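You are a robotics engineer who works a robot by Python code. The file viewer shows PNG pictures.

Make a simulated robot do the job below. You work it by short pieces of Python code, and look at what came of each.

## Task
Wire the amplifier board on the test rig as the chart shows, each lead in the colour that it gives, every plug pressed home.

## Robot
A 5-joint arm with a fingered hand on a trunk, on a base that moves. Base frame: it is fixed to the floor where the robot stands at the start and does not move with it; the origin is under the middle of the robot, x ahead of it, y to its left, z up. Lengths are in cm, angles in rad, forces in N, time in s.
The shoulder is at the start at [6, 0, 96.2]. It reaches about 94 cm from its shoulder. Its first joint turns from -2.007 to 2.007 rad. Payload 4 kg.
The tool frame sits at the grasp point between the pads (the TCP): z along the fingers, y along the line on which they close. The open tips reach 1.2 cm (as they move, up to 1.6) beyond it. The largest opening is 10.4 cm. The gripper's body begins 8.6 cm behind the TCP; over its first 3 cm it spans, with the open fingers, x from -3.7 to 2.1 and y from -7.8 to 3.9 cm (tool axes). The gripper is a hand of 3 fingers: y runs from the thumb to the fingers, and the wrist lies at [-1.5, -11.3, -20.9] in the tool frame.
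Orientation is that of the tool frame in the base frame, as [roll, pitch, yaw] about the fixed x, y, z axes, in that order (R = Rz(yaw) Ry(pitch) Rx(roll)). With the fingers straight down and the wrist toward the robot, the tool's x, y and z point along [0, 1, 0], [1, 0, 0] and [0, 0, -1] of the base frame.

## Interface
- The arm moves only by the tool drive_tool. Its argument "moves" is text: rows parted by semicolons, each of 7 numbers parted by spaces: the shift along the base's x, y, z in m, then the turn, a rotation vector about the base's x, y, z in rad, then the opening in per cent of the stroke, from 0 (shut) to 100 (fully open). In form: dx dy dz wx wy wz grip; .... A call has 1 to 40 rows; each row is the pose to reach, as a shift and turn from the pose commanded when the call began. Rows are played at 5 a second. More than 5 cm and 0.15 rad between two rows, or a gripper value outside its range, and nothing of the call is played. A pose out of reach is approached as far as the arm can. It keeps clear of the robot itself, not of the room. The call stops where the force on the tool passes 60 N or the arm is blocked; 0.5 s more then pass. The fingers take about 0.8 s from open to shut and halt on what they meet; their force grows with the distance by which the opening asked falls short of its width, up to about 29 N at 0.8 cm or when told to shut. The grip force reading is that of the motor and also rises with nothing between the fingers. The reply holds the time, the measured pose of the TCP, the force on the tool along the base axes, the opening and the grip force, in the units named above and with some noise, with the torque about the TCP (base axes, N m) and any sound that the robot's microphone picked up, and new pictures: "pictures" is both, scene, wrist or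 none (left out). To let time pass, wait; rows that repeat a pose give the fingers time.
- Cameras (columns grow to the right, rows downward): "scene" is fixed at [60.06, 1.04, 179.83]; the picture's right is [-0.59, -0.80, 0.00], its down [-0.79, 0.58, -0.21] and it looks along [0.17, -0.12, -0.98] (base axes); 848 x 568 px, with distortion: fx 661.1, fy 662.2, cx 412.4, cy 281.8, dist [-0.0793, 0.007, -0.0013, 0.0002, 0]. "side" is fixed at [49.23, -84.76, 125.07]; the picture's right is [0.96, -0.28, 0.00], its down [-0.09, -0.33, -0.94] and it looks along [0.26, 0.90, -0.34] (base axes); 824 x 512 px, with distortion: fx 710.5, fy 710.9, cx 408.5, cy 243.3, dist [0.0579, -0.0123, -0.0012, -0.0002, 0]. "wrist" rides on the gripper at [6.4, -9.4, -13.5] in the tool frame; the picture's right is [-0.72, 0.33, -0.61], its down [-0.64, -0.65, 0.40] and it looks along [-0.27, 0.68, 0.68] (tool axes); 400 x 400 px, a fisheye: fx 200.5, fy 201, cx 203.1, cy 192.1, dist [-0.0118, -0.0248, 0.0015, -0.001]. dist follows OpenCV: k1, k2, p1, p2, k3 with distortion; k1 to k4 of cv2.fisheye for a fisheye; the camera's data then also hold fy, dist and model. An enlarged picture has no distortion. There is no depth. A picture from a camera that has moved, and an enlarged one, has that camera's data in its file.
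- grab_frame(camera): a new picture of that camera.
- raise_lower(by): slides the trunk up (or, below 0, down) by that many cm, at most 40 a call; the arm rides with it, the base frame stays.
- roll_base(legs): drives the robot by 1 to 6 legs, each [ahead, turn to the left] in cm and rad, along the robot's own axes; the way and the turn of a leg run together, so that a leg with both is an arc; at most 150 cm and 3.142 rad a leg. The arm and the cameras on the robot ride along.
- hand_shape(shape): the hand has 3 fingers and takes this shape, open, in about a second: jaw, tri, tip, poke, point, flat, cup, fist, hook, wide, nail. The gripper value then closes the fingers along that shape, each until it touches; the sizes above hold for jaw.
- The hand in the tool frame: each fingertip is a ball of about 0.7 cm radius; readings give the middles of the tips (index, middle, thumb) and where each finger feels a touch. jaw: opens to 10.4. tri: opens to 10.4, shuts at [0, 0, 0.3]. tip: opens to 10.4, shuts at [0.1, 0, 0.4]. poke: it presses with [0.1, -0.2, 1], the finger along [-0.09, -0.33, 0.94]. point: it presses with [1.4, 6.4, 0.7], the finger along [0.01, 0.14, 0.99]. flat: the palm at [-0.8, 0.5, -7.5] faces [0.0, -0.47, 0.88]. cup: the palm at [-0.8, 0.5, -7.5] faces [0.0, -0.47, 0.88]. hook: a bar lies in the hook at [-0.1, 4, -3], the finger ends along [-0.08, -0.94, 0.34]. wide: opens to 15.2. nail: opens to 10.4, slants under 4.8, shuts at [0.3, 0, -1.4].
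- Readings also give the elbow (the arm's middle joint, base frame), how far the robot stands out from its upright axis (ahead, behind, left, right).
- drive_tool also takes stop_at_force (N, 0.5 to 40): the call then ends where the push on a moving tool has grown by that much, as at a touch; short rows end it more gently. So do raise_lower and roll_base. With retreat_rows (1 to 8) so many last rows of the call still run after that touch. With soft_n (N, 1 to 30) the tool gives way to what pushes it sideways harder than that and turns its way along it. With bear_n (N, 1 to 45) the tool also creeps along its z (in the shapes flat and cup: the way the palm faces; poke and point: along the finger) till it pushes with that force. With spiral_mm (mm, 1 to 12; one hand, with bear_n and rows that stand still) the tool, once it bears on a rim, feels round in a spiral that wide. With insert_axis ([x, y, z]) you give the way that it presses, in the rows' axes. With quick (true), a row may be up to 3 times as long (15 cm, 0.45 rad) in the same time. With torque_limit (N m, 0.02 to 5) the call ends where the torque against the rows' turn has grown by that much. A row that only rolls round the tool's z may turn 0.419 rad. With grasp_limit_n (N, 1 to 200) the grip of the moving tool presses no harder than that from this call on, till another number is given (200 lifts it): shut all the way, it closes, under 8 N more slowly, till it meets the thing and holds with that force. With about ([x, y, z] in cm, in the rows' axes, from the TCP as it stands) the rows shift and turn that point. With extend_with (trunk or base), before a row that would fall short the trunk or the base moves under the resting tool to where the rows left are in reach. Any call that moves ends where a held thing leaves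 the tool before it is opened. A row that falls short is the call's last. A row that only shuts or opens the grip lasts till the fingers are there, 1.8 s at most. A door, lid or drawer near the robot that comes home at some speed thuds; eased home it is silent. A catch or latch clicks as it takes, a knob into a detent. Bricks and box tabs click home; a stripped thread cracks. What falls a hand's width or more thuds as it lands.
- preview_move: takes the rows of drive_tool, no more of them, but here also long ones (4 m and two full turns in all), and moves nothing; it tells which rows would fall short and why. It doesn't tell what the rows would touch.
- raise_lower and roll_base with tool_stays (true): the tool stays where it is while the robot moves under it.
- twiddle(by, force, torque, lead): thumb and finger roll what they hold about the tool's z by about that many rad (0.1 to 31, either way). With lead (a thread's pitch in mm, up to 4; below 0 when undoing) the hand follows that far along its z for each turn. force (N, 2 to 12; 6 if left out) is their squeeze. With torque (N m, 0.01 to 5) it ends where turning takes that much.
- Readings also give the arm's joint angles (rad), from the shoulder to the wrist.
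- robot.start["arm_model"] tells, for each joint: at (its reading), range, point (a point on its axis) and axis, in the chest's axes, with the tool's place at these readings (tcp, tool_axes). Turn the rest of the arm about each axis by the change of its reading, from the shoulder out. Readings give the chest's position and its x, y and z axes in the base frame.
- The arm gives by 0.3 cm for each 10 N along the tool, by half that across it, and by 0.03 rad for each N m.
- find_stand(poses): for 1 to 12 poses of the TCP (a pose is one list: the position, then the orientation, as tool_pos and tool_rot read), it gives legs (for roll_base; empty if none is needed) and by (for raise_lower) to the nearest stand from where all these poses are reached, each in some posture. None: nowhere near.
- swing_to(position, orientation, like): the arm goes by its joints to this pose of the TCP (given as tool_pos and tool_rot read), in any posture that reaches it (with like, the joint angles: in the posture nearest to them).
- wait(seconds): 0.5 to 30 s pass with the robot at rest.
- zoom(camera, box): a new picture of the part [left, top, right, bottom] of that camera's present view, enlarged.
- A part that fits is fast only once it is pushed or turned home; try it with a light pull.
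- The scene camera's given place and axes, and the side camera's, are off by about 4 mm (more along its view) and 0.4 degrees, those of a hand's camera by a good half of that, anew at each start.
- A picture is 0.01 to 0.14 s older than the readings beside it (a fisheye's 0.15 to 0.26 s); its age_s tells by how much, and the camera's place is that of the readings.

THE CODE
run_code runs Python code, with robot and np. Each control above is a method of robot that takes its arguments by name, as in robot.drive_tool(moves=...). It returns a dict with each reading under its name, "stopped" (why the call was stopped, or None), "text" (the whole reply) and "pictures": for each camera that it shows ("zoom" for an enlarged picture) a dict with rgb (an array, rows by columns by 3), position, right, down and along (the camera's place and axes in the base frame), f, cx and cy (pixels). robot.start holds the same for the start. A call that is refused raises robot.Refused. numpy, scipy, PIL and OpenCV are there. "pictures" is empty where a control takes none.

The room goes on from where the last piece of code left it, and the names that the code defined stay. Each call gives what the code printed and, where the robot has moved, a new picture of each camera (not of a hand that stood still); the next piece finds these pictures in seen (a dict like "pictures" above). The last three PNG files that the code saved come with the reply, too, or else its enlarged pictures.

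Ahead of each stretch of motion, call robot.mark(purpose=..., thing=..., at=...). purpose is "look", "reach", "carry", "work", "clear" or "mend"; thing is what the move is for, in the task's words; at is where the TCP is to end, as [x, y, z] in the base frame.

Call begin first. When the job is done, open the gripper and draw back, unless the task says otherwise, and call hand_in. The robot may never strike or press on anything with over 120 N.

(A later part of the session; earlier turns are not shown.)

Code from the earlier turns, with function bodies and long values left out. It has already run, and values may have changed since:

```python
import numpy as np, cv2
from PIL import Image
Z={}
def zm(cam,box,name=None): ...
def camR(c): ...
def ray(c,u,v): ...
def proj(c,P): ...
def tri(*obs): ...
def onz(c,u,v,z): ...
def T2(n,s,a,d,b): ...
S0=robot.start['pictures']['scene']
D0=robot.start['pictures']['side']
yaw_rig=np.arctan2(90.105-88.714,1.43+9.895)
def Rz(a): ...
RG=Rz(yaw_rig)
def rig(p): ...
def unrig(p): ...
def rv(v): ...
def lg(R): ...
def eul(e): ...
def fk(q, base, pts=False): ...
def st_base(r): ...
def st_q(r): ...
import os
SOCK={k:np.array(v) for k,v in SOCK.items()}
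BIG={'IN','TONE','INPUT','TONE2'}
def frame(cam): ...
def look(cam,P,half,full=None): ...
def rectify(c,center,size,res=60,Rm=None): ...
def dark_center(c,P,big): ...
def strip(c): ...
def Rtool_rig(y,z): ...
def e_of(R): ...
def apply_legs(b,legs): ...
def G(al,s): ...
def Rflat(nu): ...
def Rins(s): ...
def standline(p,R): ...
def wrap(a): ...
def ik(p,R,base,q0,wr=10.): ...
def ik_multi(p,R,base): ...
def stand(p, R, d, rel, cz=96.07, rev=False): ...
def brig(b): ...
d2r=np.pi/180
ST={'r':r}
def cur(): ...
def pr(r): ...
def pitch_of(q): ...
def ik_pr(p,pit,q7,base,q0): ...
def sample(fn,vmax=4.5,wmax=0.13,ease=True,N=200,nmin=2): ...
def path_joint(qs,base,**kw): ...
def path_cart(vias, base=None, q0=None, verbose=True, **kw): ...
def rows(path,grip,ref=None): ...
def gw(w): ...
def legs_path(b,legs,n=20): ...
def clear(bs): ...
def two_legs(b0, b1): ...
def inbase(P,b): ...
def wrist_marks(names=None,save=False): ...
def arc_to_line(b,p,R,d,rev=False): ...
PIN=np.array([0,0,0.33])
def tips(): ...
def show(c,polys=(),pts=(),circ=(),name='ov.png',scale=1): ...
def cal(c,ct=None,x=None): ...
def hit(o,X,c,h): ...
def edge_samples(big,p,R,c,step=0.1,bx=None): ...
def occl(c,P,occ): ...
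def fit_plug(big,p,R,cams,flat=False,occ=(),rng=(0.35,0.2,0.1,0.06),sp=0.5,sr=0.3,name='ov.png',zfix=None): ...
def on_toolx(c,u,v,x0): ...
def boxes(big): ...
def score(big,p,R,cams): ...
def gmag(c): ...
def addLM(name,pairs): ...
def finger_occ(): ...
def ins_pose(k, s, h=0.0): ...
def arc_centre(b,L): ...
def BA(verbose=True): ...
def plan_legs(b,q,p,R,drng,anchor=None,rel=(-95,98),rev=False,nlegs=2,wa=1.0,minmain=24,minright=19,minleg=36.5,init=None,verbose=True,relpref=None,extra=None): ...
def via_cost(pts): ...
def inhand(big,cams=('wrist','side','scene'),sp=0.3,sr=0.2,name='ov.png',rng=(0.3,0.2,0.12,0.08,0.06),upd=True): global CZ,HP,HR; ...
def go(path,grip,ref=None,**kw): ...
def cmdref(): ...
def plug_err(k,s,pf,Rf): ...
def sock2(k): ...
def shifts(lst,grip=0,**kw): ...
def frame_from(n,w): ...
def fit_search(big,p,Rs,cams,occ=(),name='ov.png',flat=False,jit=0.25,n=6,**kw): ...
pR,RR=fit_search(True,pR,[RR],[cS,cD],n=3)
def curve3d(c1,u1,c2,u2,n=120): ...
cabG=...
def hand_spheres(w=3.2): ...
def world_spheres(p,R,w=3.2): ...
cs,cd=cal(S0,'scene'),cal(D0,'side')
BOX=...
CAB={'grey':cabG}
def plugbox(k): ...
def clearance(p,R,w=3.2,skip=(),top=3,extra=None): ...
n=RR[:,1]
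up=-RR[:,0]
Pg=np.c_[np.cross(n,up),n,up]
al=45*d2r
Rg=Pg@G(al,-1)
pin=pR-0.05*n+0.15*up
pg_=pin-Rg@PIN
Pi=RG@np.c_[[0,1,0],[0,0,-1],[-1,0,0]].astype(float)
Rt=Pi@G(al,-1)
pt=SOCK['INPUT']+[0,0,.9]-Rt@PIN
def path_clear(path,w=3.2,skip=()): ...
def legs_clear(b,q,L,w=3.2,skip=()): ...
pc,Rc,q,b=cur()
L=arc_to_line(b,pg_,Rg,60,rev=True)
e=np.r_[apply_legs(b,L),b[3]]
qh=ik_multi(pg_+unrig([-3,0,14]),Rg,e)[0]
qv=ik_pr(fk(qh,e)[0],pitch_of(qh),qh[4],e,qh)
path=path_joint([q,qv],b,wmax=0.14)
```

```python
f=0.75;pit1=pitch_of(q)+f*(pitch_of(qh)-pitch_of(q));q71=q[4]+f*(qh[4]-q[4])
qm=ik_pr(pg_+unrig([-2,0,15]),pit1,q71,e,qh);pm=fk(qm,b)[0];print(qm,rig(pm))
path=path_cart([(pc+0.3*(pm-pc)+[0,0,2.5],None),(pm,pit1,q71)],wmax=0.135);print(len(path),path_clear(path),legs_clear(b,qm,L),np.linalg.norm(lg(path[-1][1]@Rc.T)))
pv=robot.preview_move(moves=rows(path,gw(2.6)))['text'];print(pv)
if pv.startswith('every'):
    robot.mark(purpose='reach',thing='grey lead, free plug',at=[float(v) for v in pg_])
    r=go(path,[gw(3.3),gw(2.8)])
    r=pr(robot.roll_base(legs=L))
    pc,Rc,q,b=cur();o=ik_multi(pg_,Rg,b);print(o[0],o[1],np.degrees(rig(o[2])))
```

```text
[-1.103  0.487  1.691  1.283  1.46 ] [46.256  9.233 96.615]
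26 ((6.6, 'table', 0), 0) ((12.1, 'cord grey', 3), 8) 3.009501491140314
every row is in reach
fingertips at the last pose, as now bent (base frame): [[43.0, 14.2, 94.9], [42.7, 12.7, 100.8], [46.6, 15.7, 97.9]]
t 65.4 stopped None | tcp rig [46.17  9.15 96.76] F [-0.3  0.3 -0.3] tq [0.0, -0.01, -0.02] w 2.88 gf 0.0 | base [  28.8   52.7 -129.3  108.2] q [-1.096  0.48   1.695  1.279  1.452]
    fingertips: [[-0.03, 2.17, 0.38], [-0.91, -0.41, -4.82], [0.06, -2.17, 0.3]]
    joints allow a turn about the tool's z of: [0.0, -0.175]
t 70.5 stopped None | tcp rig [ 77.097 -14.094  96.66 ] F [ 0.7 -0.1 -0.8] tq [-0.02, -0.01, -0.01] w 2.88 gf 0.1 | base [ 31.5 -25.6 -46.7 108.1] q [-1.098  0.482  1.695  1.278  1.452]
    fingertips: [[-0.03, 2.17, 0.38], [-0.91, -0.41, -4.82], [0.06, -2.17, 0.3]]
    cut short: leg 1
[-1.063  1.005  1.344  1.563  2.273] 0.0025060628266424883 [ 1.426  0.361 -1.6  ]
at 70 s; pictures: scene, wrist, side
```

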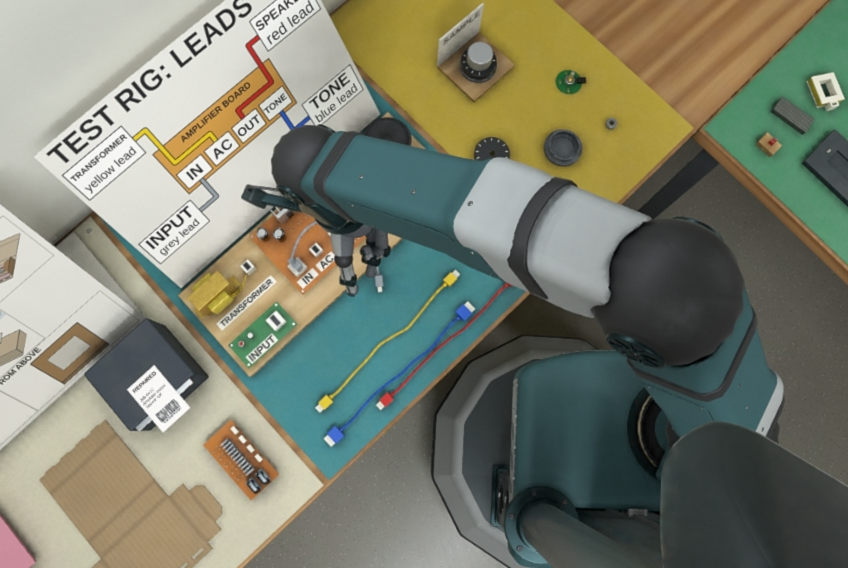

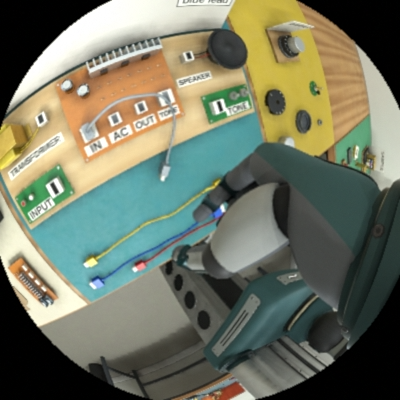

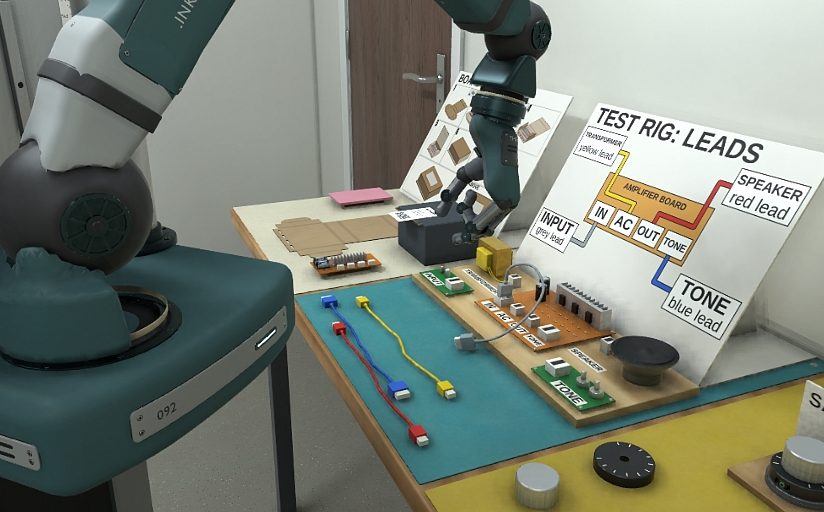

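```python
wrist_marks(['INPUT','TRANS','AC','OUT','TONE2','SPK'])
path=path_cart([(pg_+unrig([-0.8,0,7]),pitch_of(o[0])-0.1,o[0][4]-0.15),(pg_+[0,0,2.6],Rg)],vmax=2.5);print(len(path),path_clear(path,2.8))
r=go(path,gw(2.8))
zS=look('scene',pR,60);zD=look('side',pR+[0,0,1],58);zW=look('wrist',pR,36)
print([rig(t) for t in tips()])
```

```text
INPUT (np.float64(1.3), array([84.316, -1.007, 82.94 ]), array([0.197, 0.698, 0.   ])) dist 29.1
TRANS (np.float64(0.86), array([93.753, -3.294, 82.943]), array([0.409, 0.691, 0.   ])) dist 28.8
AC (np.float64(0.83), array([ 88.496, -12.84 ,  82.942]), array([0.332, 0.468, 0.   ])) dist 27.6
OUT (np.float64(0.85), array([ 88.525, -16.724,  82.941]), array([0.344, 0.397, 0.   ])) dist 28.2
TONE2 (np.float64(1.37), array([ 84.534, -28.631,  82.94 ]), array([0.324, 0.116, 0.   ])) dist 33.0
SPK (np.float64(0.88), array([ 93.923, -26.195,  82.94 ]), array([0.509, 0.221, 0.   ])) dist 32.1
via [ 78.458 -17.35   84.215] q [-1.063  0.954  1.358  1.6    2.273] err 0.0 [ 1.4  0.4 -1.6]
10 ((2.3, 'wood', 20), 9)
t 72.9 stopped None | tcp rig [ 78.509 -17.361  84.46 ] F [ 0.2  0.3 -0.1] tq [0.0, -0.05, 0.0] w 2.88 gf 0.0 | base [ 31.5 -25.6 -46.7 108.1] q [-1.063  0.951  1.36   1.599  2.269]
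    fingertips: [[-0.03, 2.17, 0.38], [-0.91, -0.41, -4.82], [0.06, -2.17, 0.3]]
    joints allow a turn about the tool's z of: [0.0, 0.0]
[array([ 77.012, -18.907,  83.991]), array([ 79.972, -18.422,  89.038]), array([ 79.768, -15.571,  84.339])]
at 73 s; pictures: scene, wrist, side, 250_zoom.png, 252_zoom.png, 254_zoom.png
```

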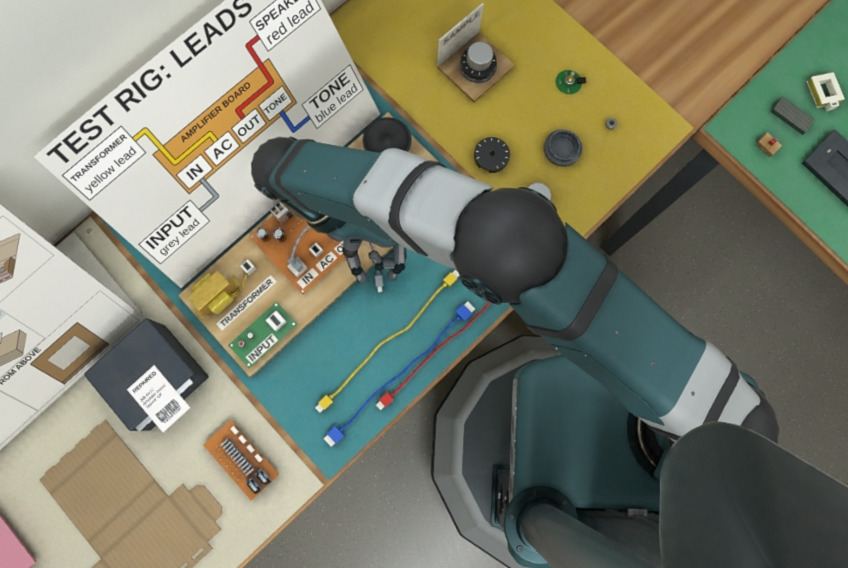

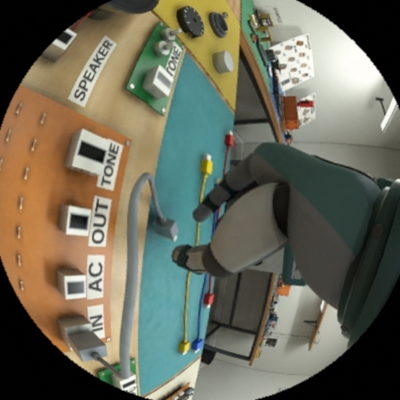

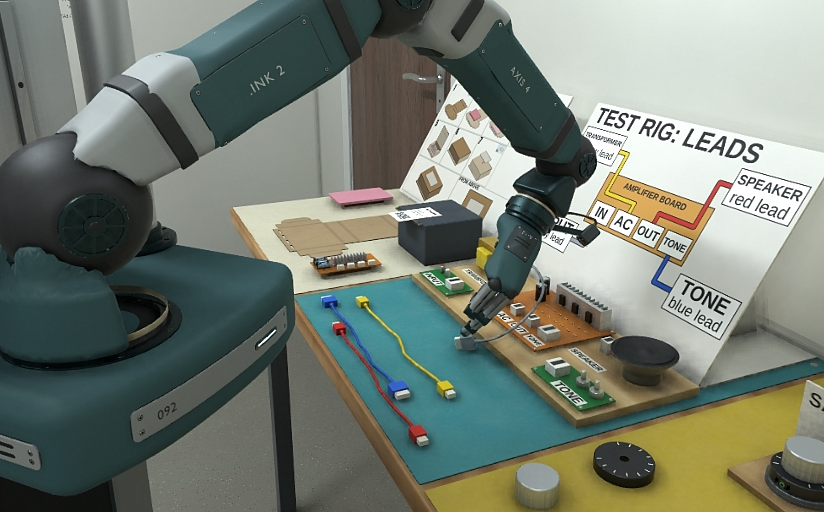

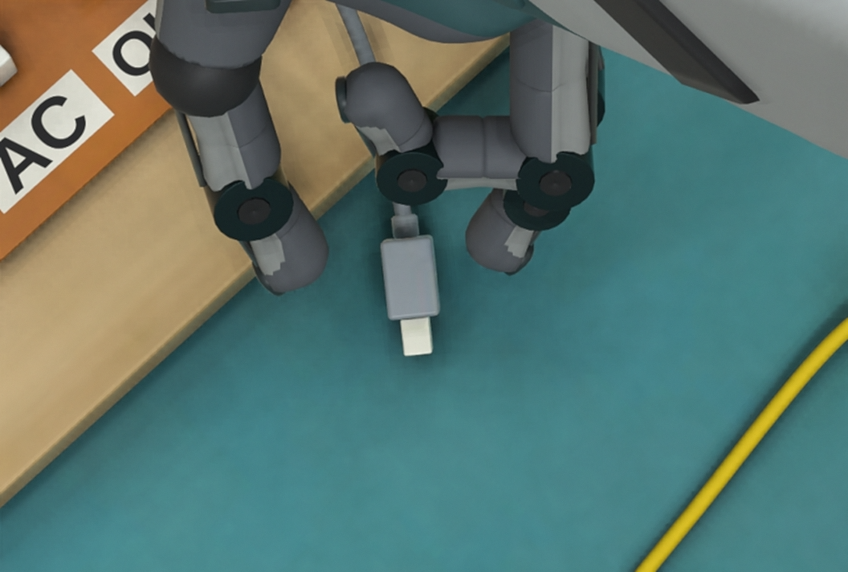

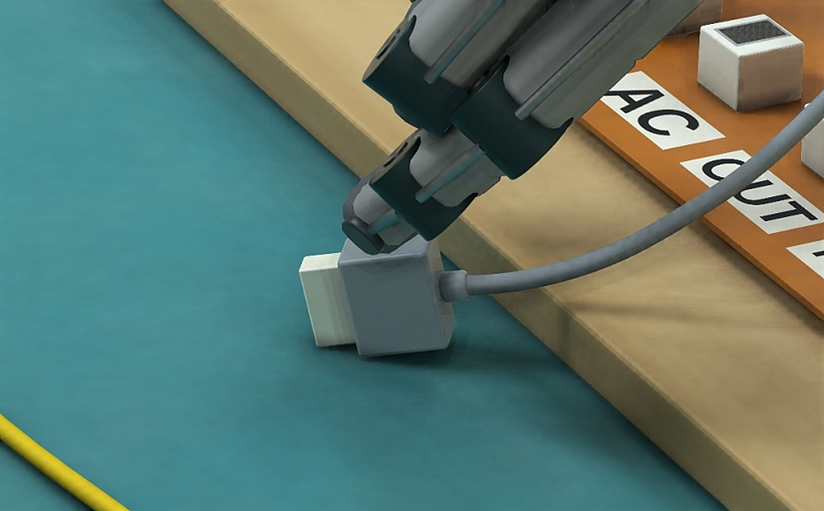

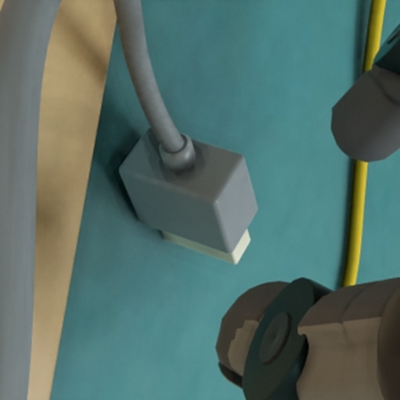

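```python
s=BA()
T=tips();i1=show(cal(zS),circ=[(t,0.72) for t in T],pts=T,name=None);i2=show(cal(zD),circ=[(t,0.72) for t in T],pts=T,name=None)
Image.fromarray(np.vstack([i1[:,:824],i2])).save('a.png')
pR,RR=fit_search(True,pR,[RR],[cal(zS),cal(zD)],n=2,occ=finger_occ())
```

```text
cost 8.3 {'scene': array([ 0.11,  0.14, -0.11,  0.03, -0.07,  0.3 ]), 'side': array([ 0.14, -0.12, -0.16,  0.16, -0.05,  0.08]), 'wrist': array([ 0.18, -0.07,  0.66,  0.05,  0.01, -0.13])}
IN [88.186 -9.482 82.952]; AC [ 88.2   -13.278  82.952]; OUT [ 88.22  -17.093  82.951]; TONE [ 88.233 -20.908  82.952]; INPUT [84.139 -1.665 82.951]; TRANS [93.38  -3.935 82.951]; TONE2 [ 84.258 -28.745  82.951]; SPK [ 93.475 -26.398  82.949]; gL [76.21  -8.456 80.554]; 
pose [[0.02, -0.01, 0.0, -0.0, -0.05, -0.02], [-0.0, 0.02, -0.02, 0.04, 0.06, 0.03], [0.08, 0.05, -0.02, 0.03, -0.16, -0.01], [-0.11, -0.02, 0.01, -0.05, 0.14, -0.01], [0.02, -0.05, 0.05, 0.01, 0.01, -0.07]]
[('TONE2', 1, [0.1, -0.0, 0.1]), ('SPK', 1, [-0.1, 0.1, -0.2]), ('TONE2', 0, [0.9, -1.8, -0.2]), ('SPK', 0, [0.9, 0.6, 1.5]), ('TONE', 0, [-1.4, 0.8, -1.1]), ('INPUT', 2, [-0.1, 0.2, -0.0]), ('TRANS', 2, [0.3, -0.1, -0.0]), ('INPUT', 3, [0.3, -0.2, 0.0]), ('IN', 3, [-0.2, 0.1, 0.0]), ('TRANS', 3, [-0.2, -0.0, -0.0]), ('gL', 3, [-0.4, 0.8, -0.2]), ('INPUT', 4, [-0.0, 0.0, -0.0]), ('TRANS', 4, [0.0, 0.1, 0.1]), ('AC', 4, [0.0, -0.1, -0.0]), ('OUT', 4, [0.2, -0.3, -0.1]), ('TONE2', 4, [-0.2, 0.1, 0.1]), ('SPK', 4, [0.0, 0.1, 0.1])]
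cp res [[0.05, -0.01, 0.01], [-0.03, 0.05, -0.0], [0.04, -0.05, 0.01]]
score 9.3 centre [ 78.352 -17.21   81.188] w [ 0.239 -0.099 -0.966] n [-0.768  0.59  -0.25 ] u [0.594 0.802 0.065] nu 142.5 {'n': 261, 'inl': 0.86}
at 73 s; pictures: a.png, ov.png
```

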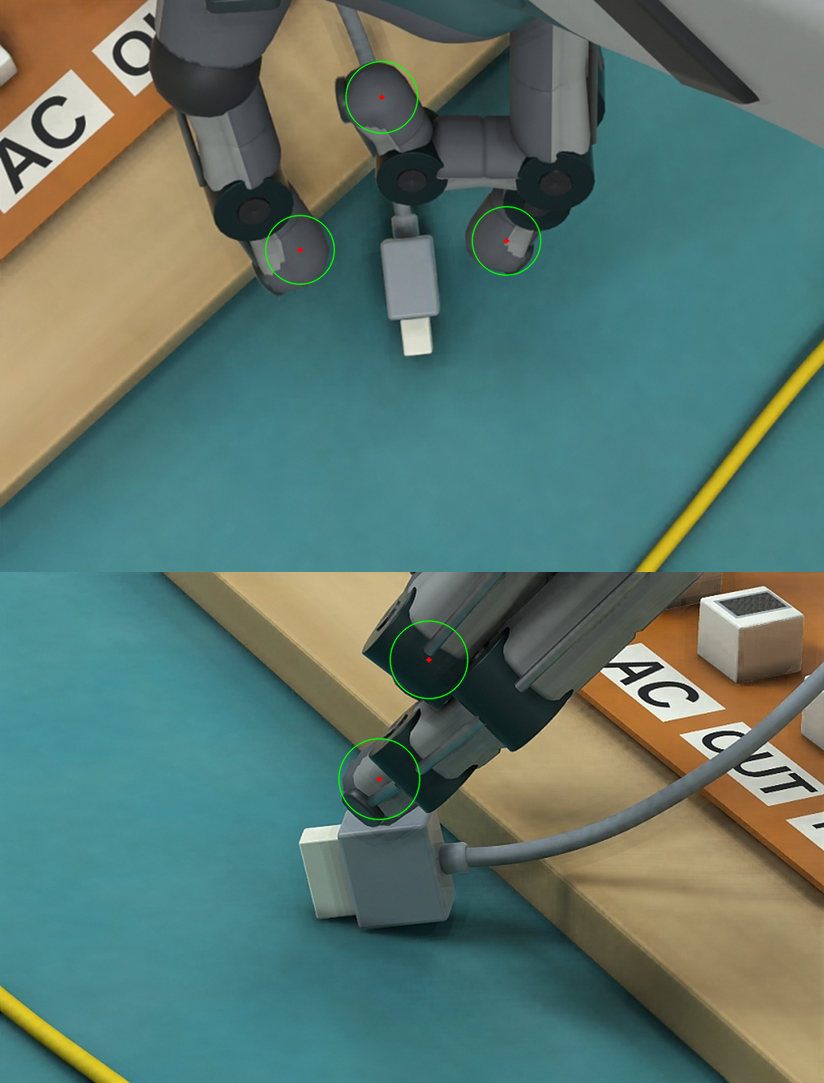

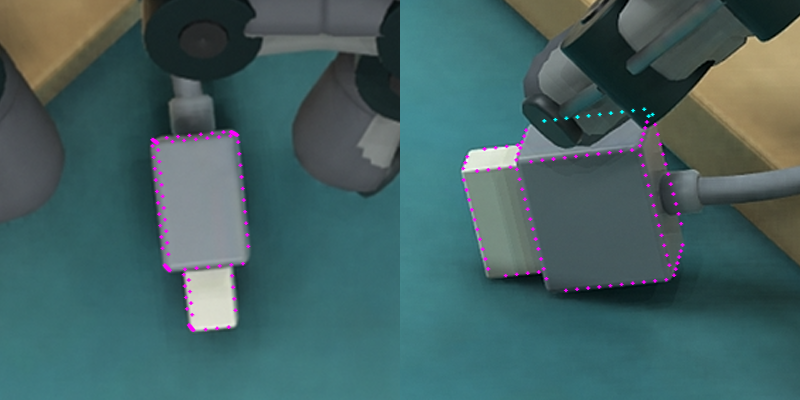

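```python
T=tips();mid=(T[0]+T[2])/2
pin=pR+[0,0,0.1]-0.05*RR[:,1]-0.15*RR[:,2]
d=rig(pin-mid);print(d)
r=shifts([d*[1,1,f] for f in (0.25,0.55,0.8,0.93,1,1)],grip=gw(2.4),stop_at_force=3)
T=tips();print(RR.T@(T[0]-pR),RR.T@(T[2]-pR))
if r['stopped'] is None:
    r=shifts([[0,0,0]]*4,grip=0)
    T=tips();print(RR.T@(T[0]-pR),RR.T@(T[2]-pR))
    pc,Rc,q,b=cur();HP,HR=Rc.T@(pR-pc),Rc.T@RR
    pf,Rf=inhand(True)
```

```text
[-0.088 -0.121 -2.875]
t 74.6 stopped None | tcp rig [ 78.285 -17.464  81.44 ] F [-1.   0.3 -0.2] tq [-0.02, -0.02, -0.01] w 2.56 gf 0.0 | base [ 31.5 -25.6 -46.7 108.1] q [-1.061  1.007  1.351  1.555  2.269]
    fingertips: [[0.18, 1.91, 0.32], [-0.88, -0.5, -4.65], [0.02, -2.02, 0.34]]
    joints allow a turn about the tool's z of: [0.0, 0.0]
[ 0.122 -0.001 -2.132] [0.006 0.02  1.799]
t 76.6 stopped None | tcp rig [ 78.296 -17.455  81.44 ] F [0.3 0.3 0.4] tq [0.01, 0.02, -0.03] w 0.95 gf 20.2 | base [ 31.5 -25.6 -46.7 108.1] q [-1.061  1.005  1.353  1.553  2.269]
    mean force: [-0.05, -0.15, 0.27]
    fingertips: [[0.06, 1.12, 0.24], [-0.92, -0.28, -5.43], [-0.03, -0.91, 0.17]]
    touch: [[0.07, 0.67, 0.3], -, [0.0, -0.43, 0.22]]
    joints allow a turn about the tool's z of: [0.0, 0.0]
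[-0.019 -0.001 -1.328] [-0.143 -0.045  0.7  ]
hp [ 0.1   -0.034  0.151] was [ 0.054 -0.208  0.284] rot (plug axes) [ 1.4 -5.6  1.3] {'n': 202, 'inl': 0.9} alpha 5.1 plug at [ 78.328 -17.42   81.262]
at 77 s; pictures: scene, wrist, side, ov.png
```

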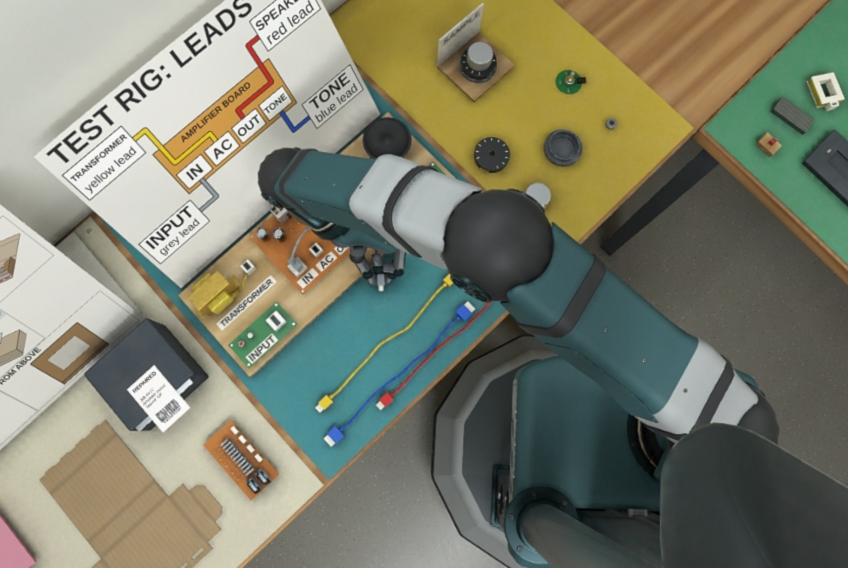

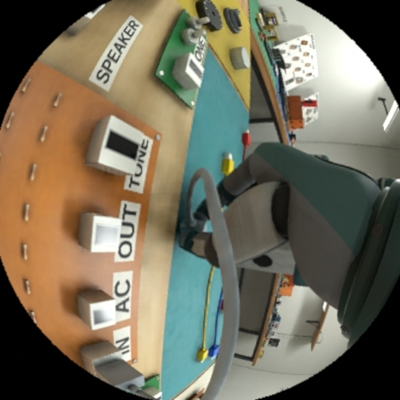

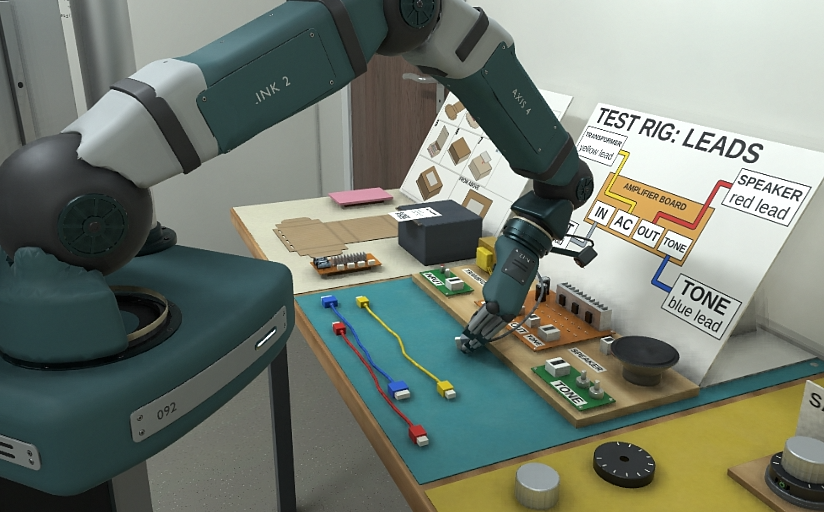

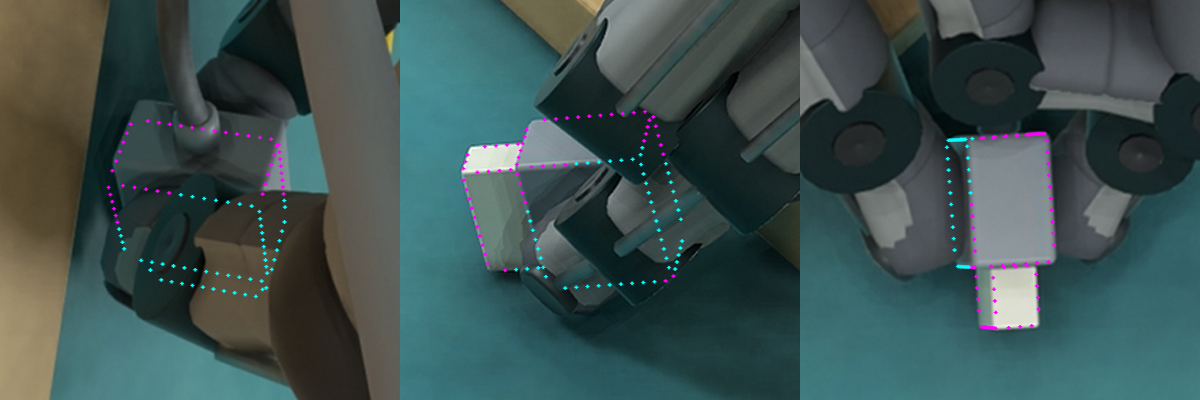

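```python
pf,Rf=inhand(True,('side','scene'),name=None)
pc,Rc,q,b=cur();pi_,Ri=ins_pose('INPUT',1,0);print('az',np.degrees(standline(pi_,Ri)[1]-yaw_rig))
def mkb(x,y,h,z): return np.r_[unrig([x,y,0])[:2],h*d2r+yaw_rig,z]
def arc_to_point(b,P):
    v=Rz(-b[2])[:2,:2]@(np.array(P[:2])-b[:2]);k=2*v[1]/(v@v);t=2*np.arctan(v[1]/v[0]);return [[float(t/k),float(t)]]
def tcp_track(b,q,L,n=6):
    T=np.array([rig(fk(q,np.r_[x,b[3]])[0]) for x in legs_path(b,L,n)]);return T
qi=ik_multi(pi_,Ri,stand(pi_,Ri,60,80*d2r,cz=b[3]))[0];print('q ins',qi,pitch_of(qi),'now',q,pitch_of(q))
H=unrig([85,1,91.5]);pitA=2.75;q7A=1.45
qA=ik_pr(H,pitA,q7A,b,q);print(qA)
for mid in [(20,25),(21,22),(19,22),(22,28)]:
    LA=arc_to_point(b,unrig([*mid,0]));eA=np.r_[apply_legs(b,LA),b[3]];T=tcp_track(b,qA,LA);print(mid,np.round(LA,2),brig(eA),T[:,:2].round(0).tolist(),np.linalg.norm(T[:,:2]-rig(SOCK['IN'])[:2],axis=1).round(0))
path=path_cart([(pc+unrig([-0.3,0.5,2.5]),pitch_of(q)-0.05,q[4]-0.02),(unrig([78,-9,89]),pitch_of(q)-0.55,q[4]-0.35),(H,pitA,q7A)],vmax=2.5,wmax=0.11)
print(len(path),path_clear(path[3:],1.0,skip=('grey',)))
for P,Q in path[::3]: print(rig(P).round(1),'n',rig(Q@HR[:,1]).round(2),'tool y',rig(Q[:,1]).round(2),'cam',rig(P+Q@[6.6,-9.9,-14]).round(0))
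```

```text
hp [ 0.092 -0.023  0.137] was [ 0.1   -0.034  0.151] rot (plug axes) [ 0.6  0.2 -0.5] {'n': 167, 'inl': 0.95} alpha 5.4 plug at [ 78.321 -17.43   81.277]
az -52.554579670795455
q ins [-1.396  1.11   1.236 -0.173  1.01 ] 2.173625950558612 now [-1.061  1.005  1.353  1.553  2.269] 3.9109999999999996
[-1.311  0.536  1.824  0.39   1.45 ]
(20, 25) [[-54.4   -1.06]] [  20.    25.  -107.6  108.1] [[85.0, 1.0], [83.0, -2.0], [81.0, -4.0], [78.0, -6.0], [76.0, -8.0], [72.0, -8.0], [69.0, -9.0]] [11.  9.  9. 10. 13. 16. 19.]
(21, 22) [[-51.16  -1.08]] [  21.    22.  -108.4  108.1] [[85.0, 1.0], [84.0, -2.0], [82.0, -5.0], [79.0, -8.0], [76.0, -10.0], [73.0, -11.0], [70.0, -12.0]] [11.  9.  8.  9. 12. 15. 19.]
(19, 22) [[-51.29  -1.  ]] [  19.    22.  -103.8  108.1] [[85.0, 1.0], [83.0, -2.0], [81.0, -4.0], [79.0, -6.0], [76.0, -7.0], [73.0, -8.0], [70.0, -8.0]] [11.  9.  9. 10. 12. 15. 18.]
(22, 28) [[-57.59  -1.16]] [  22.    28.  -113.1  108.1] [[85.0, 1.0], [83.0, -2.0], [81.0, -5.0], [78.0, -7.0], [75.0, -9.0], [71.0, -10.0], [68.0, -10.0]] [11.  9.  9. 10. 13. 17. 20.]
17 ((4.9, 'table', 0), 0)
[ 78.2 -17.4  82.3] n [-0.75  0.62 -0.24] tool y [-0.61 -0.79 -0.08] cam [ 94. -18.  91.]
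[ 77.8 -14.6  86.4] n [-0.79  0.54 -0.3 ] tool y [-0.46 -0.84 -0.28] cam [ 92. -14.  98.]
[ 77.9 -10.7  88.3] n [-0.82  0.42 -0.39] tool y [-0.2  -0.86 -0.47] cam [ 89. -10. 103.]
[78.6 -6.9 89.8] n [-0.81  0.29 -0.51] tool y [ 0.09 -0.81 -0.58] cam [ 87.  -6. 106.]
[81.  -3.  90.9] n [-0.73  0.18 -0.66] tool y [ 0.39 -0.7  -0.6 ] cam [ 85.  -2. 109.]
[84.5  0.5 91.5] n [-0.6   0.09 -0.79] tool y [ 0.63 -0.56 -0.53] cam [ 85.   1. 110.]
at 77 s; pictures: 266_zoom.png, 268_zoom.png
```

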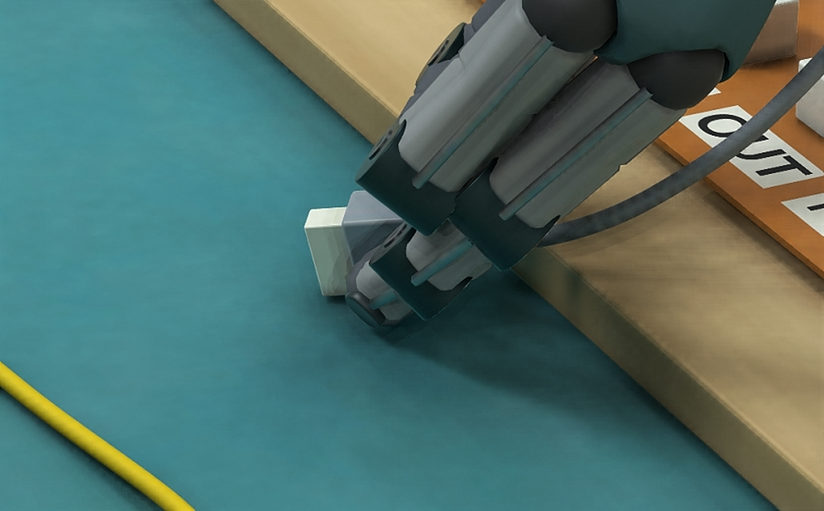

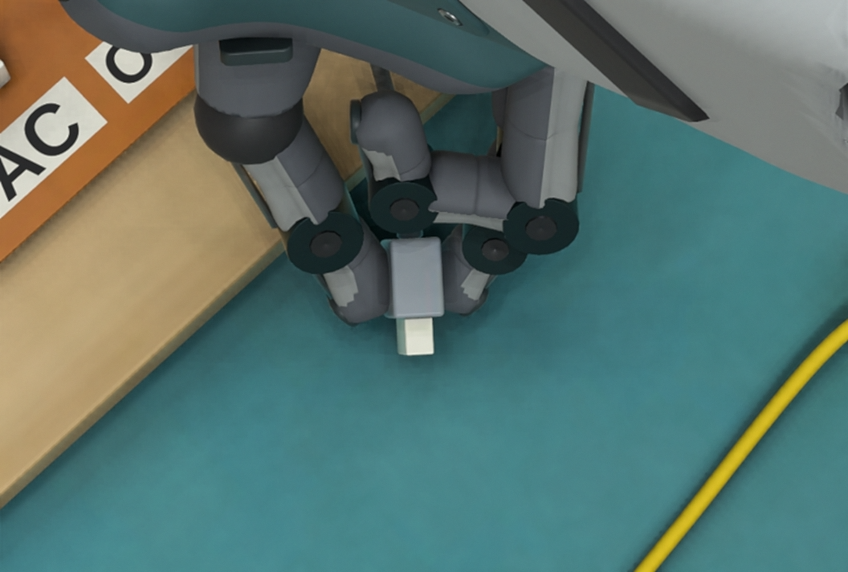

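```python
H=unrig([86,3.5,91])
path=path_cart([(pc+unrig([-0.3,0.5,2.5]),pitch_of(q)-0.05,q[4]-0.02),(unrig([78,-9,89]),pitch_of(q)-0.55,q[4]-0.35),(H,pitA,q7A)],vmax=2.5,wmax=0.11);qA=ST['qend']
LA=arc_to_point(b,unrig([19.5,21,0]));T=tcp_track(b,qA,LA);print(LA,T[:,:2].round(0).tolist(),np.linalg.norm(T[:,:2]-rig(SOCK['IN'])[:2],axis=1).round(0),path_clear(path[4:],1.0,skip=('grey',)),legs_clear(b,qA,LA,1.0,('grey',)))
robot.mark(purpose='carry',thing='grey lead, plug for socket INPUT',at=[float(v) for v in pi_])
r=go(path,0)
```

```text
[[-50.19398046445843, -1.006447704996394]] [[86.0, 4.0], [85.0, 1.0], [83.0, -2.0], [81.0, -5.0], [79.0, -7.0], [76.0, -8.0], [73.0, -9.0]] [13. 11.  9.  8. 10. 12. 15.] ((5.3, 'trafo', 4), 13) ((5.3, 'trafo', 4), 0)
t 80.9 stopped None | tcp rig [85.953  3.377 90.81 ] F [ 0.7 -1.2 -0.3] tq [-0.01, 0.0, -0.02] w 0.95 gf 19.6 | base [ 31.5 -25.6 -46.7 108.1] q [-1.34   0.593  1.745  0.41   1.452]
    fingertips: [[0.06, 1.12, 0.24], [-0.84, -0.13, -5.88], [-0.03, -0.91, 0.17]]
    touch: [[0.1, 0.59, 0.34], -, [-0.06, -0.34, 0.17]]
    joints allow a turn about the tool's z of: [0.349, 0.0]
at 81 s; pictures: scene, wrist, side
```

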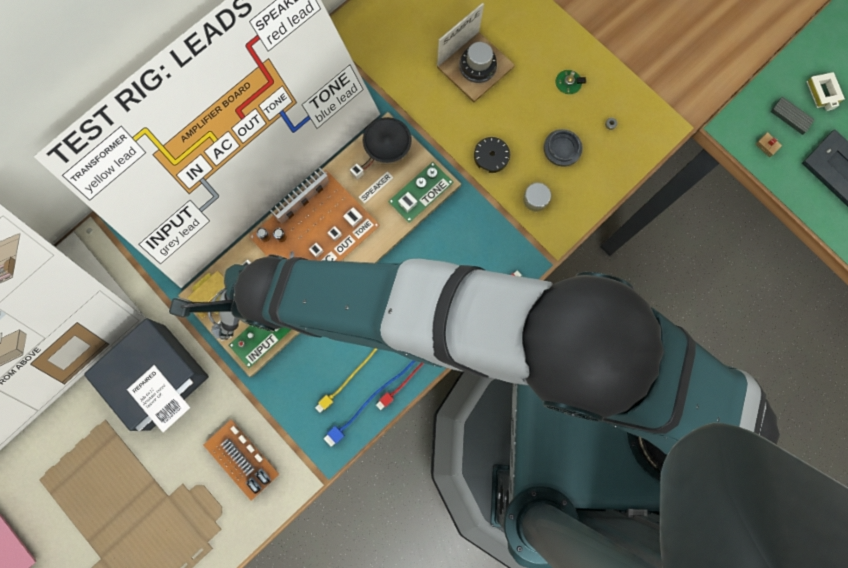

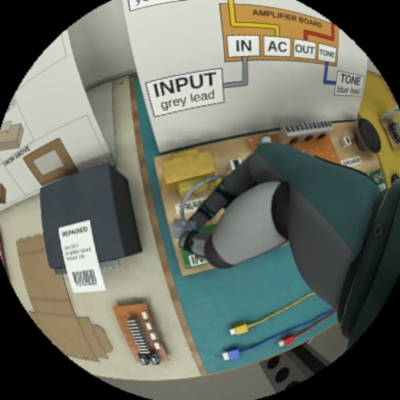

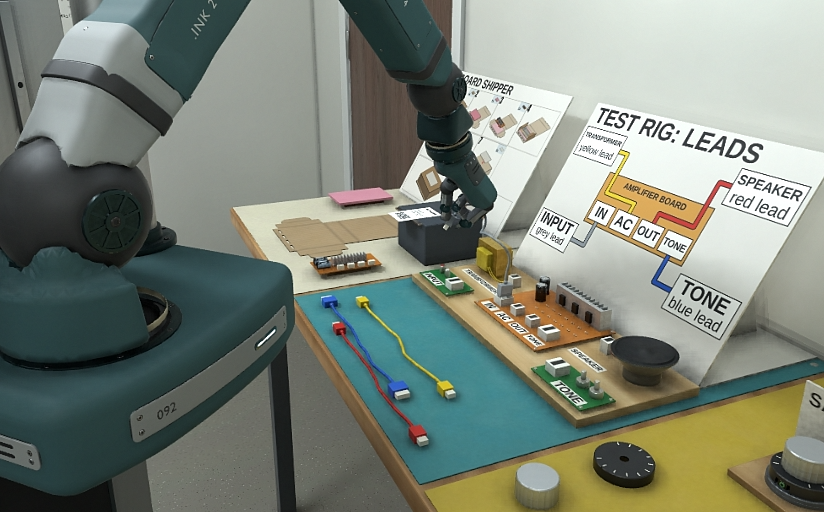

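```python
r=pr(robot.roll_base(legs=LA))
pf,Rf=inhand(True)
pc,Rc,q,b=cur();pi_,Ri=ins_pose('INPUT',1,0);print('az',np.degrees(standline(pi_,Ri)[1]-yaw_rig))
```

```text
t 86.3 stopped None | tcp rig [72.986 -8.763 90.77 ] F [-0.2  0.3 -0.2] tq [0.02, 0.01, -0.01] w 0.95 gf 20.1 | base [  19.5   21.8 -104.6  108. ] q [-1.34   0.595  1.745  0.408  1.454]
    fingertips: [[0.06, 1.12, 0.24], [-0.84, -0.13, -5.88], [-0.03, -0.91, 0.17]]
    touch: [[0.03, 0.68, 0.32], -, [-0.06, -0.35, 0.2]]
    cut short: leg 1
hp [0.072 0.056 0.284] was [ 0.092 -0.023  0.137] rot (plug axes) [-7.7  7.2  4.6] {'n': 86, 'inl': 0.9} alpha -9.9 plug at [73.183 -8.715 90.551]
az -39.099994486156405
at 86 s; pictures: scene, wrist, side, ov.png
```

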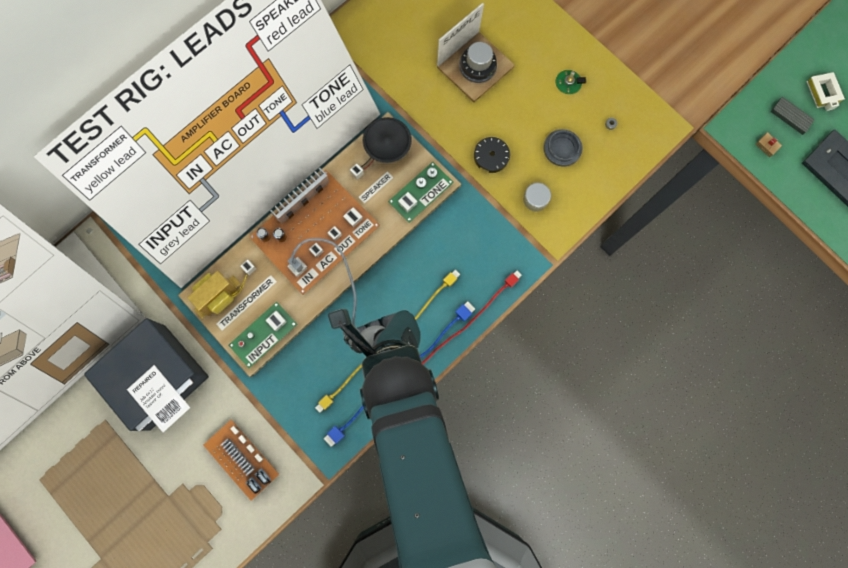

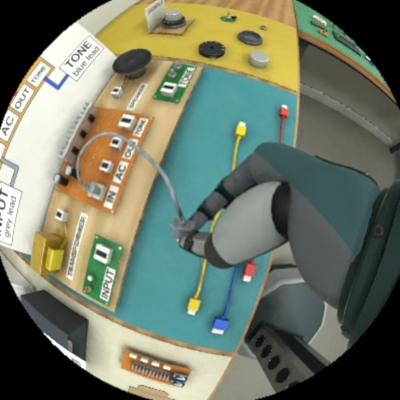

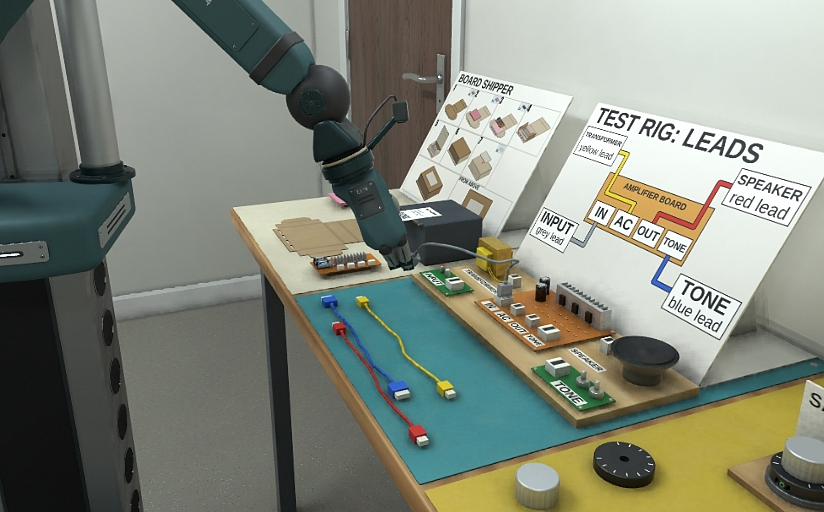

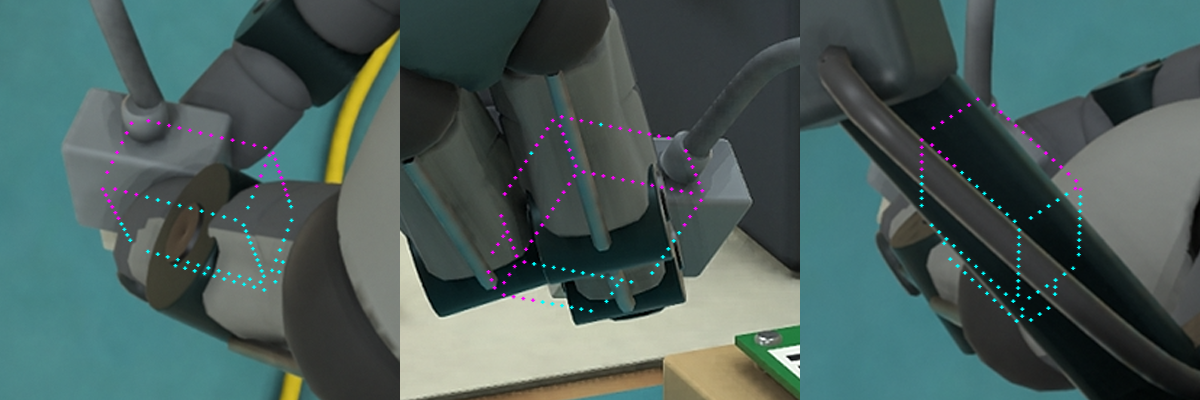

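```python
import glob
fs=sorted(glob.glob('*wrist*.png'))[-8:];print(fs)
if fs:
    Image.fromarray(np.hstack([cv2.resize(np.array(Image.open(f).convert('RGB'))[195:275,150:230],(240,240),interpolation=cv2.INTER_CUBIC) for f in fs[-5:]])).save('a.png')
HR0=Rc.T@Rc@HR@rv(-np.array([-7.7,7.2,4.6])*d2r)
cams=[cal(CZ['wrist']),cal(CZ['side'])]
pf,Rf=fit_search(True,pc+Rc@np.array([0.6,0,0.5]),[Rc@HR0,Rc@rv([0,0.15,0])@HR0,Rc@rv([0,-0.15,0])@HR0],cams,occ=finger_occ(),n=4,jit=0.2)
print(Rc.T@(pf-pc),np.degrees(lg(HR0.T@Rc.T@Rf)),HR0)
Image.fromarray(CZ['wrist']['rgb']).resize((800,800),Image.BICUBIC).save('b.png')
```

```text
[]
score 5.18 centre [73.887 -8.888 90.519] w [ 0.974  0.096 -0.206] n [-0.225  0.543 -0.809] u [0.034 0.834 0.55 ] nu 112.5 {'n': 111, 'inl': 0.93}
[0.724 0.156 0.583] [ 0.435  1.541 -1.434] [[ 0.714 -0.697 -0.057]
 [-0.089 -0.01  -0.996]
 [ 0.694  0.717 -0.069]]
at 86 s; pictures: ov.png, b.png
```

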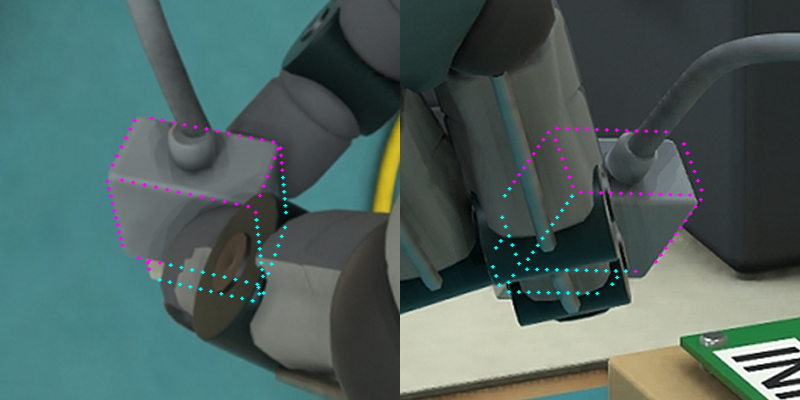

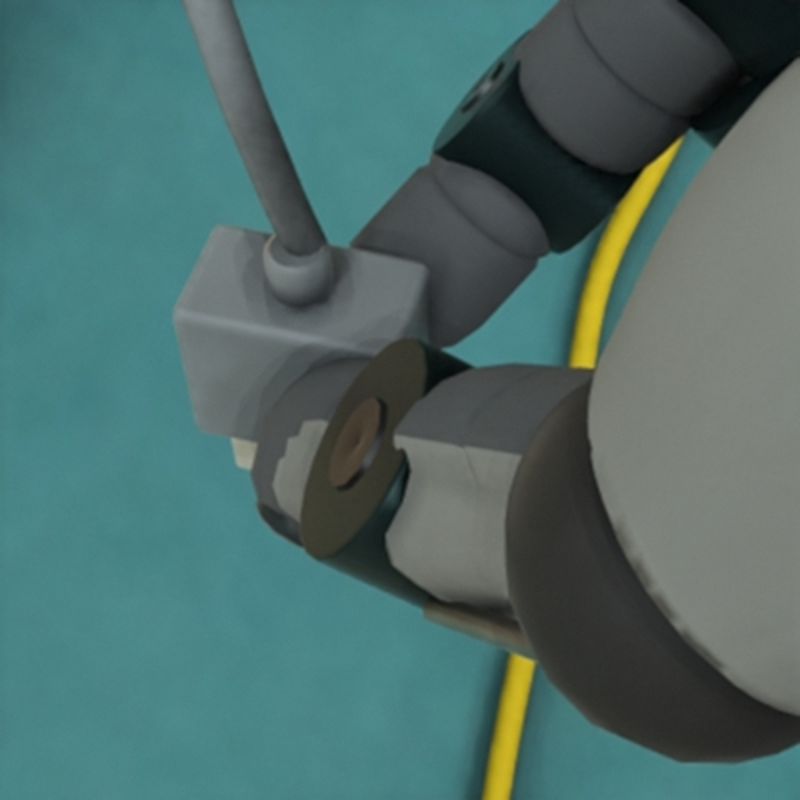

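```python
print(os.getcwd(),len(os.listdir('.')),sorted(os.listdir('.'))[-20:])
HP,HR=Rc.T@(pf-pc),Rc.T@Rf
z2=look('wrist',pc+Rc@HP,38);print(robot.grab_frame(camera='wrist')['text'])
p2,R2,inf=fit_plug(True,pf,Rf,[cal(z2)],occ=finger_occ(),sp=0.1,sr=0.05,rng=(0.12,0.08,0.06));print(Rc.T@(p2-pc),inf)
Image.fromarray(cv2.resize(seen['wrist']['rgb'][195:275,150:230],(400,400),interpolation=cv2.INTER_CUBIC)).save('a.png')
```

```text
/workdir/runs/start0 11 ['.link', '.mark', '.new', '.shown', 'a.png', 'b.png', 'now.json', 'ov.png', 'pics', 'printed.txt', 'rect.png']
taken
[0.717 0.186 0.582] {'n': 74, 'inl': 0.97}
at 86 s; pictures: ov.png, a.png
```

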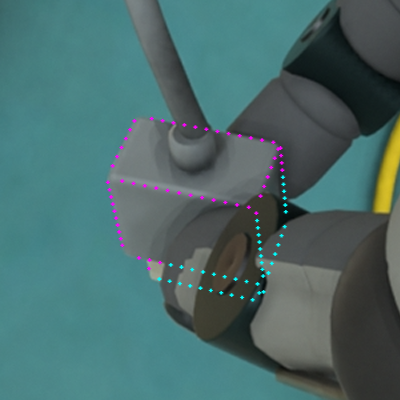

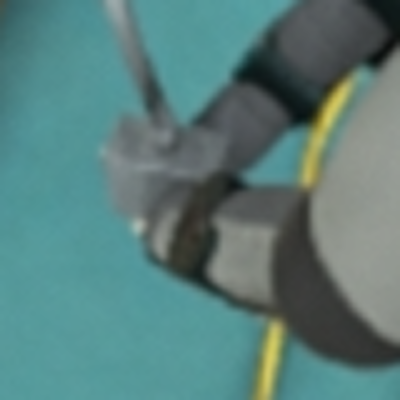

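```python
fs=sorted(glob.glob('pics/*wrist*.png'));print(fs[-12:])
Image.fromarray(np.hstack([cv2.resize(np.array(Image.open(f).convert('RGB'))[200:270,155:225],(210,210),interpolation=cv2.INTER_CUBIC) for f in fs[-8:-2]])).save('a.png')
```

```text
['pics/236_wrist.png', 'pics/240_wrist.png', 'pics/241_wrist.png', 'pics/253_wrist.png', 'pics/255_wrist.png', 'pics/258_wrist.png', 'pics/264_wrist.png', 'pics/270_wrist.png', 'pics/272_wrist.png', 'pics/278_wrist.png', 'pics/279_wrist.png', 'pics/281_wrist.png']
at 86 s; pictures: a.png
```

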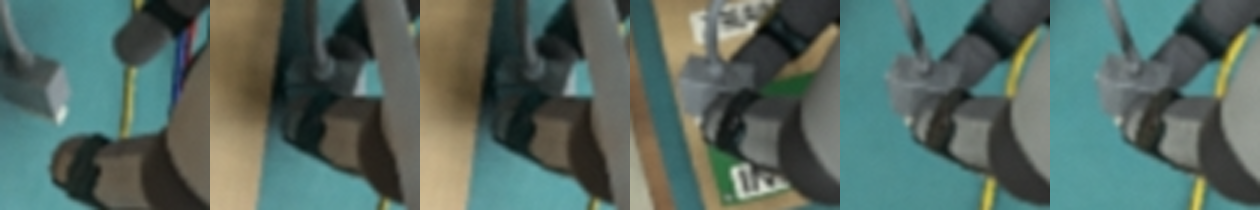

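```python
pc,Rc,q,b=cur();pi_,Ri=ins_pose('INPUT',1,0);print('az',np.degrees(standline(pi_,Ri)[1]-yaw_rig),clearance(pi_,Ri,1.0,skip=('grey','sINPUT')))
qi=ik_multi(pi_,Ri,stand(pi_,Ri,62,80*d2r,cz=b[3]))[0];print(qi)
H2=unrig([88.5,-1.5,90])
path=path_cart([(unrig([81,-3.5,90.5]),None),(H2,pitch_of(qi),qi[4])],vmax=3);qB=ST['qend'];print(len(path),qB,path_clear(path,1.0,('grey',)))
LB,e=plan_legs(b,qB,pi_,Ri,(50,66),anchor=unrig([82,-3,0]),wa=1.0,nlegs=2,rel=(-95,98),minleg=35.5);print(legs_clear(b,qB,LB,1.0,('grey',)))
LB1,e=plan_legs(b,qB,pi_,Ri,(50,66),anchor=unrig([82,-3,0]),wa=1.0,nlegs=1,rel=(-95,98),minleg=35.5)
```

```text
az -51.976784712552096 [(0.9, 'pcbI', 20), (1.5, 'wood', 20), (1.6, 'rca', 20)]
[-1.396  1.162  1.116 -0.096  0.98 ]
9 [-1.53   0.825  1.597 -0.239  0.98 ] ((3.9, 'trafo', 0), 8)
legs [[17.849, 0.252], [-62.842, -0.566]] cost 142.7 end [  34.7   63.6 -122.6  108. ] lat 0.01 d 60.3 rel 71 {'main': 27.2, 'right': 75.6, 'legR': 92.8, 'legL': 35.0}
  tcp [[88.0, -2.0], [89.0, -1.0], [89.0, -1.0], [90.0, -1.0], [90.0, -1.0], [90.0, 4.0], [90.0, 10.0], [91.0, 15.0], [93.0, 20.0]]
((0.9, 'blackbox', 20), 12)
legs [[-43.786, -0.228]] cost 248.7 end [  35.3   62.5 -117.7  108. ] lat 0.04 d 58.6 rel 66 {'main': 26.6, 'right': 93.3, 'legR': 108.3, 'legL': 34.0}
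  tcp [[88.0, -2.0], [89.0, 2.0], [90.0, 5.0], [91.0, 8.0], [92.0, 12.0], [93.0, 15.0], [94.0, 18.0], [96.0, 21.0], [97.0, 24.0]]
at 86 s; pictures: none, as the robot has not moved
```

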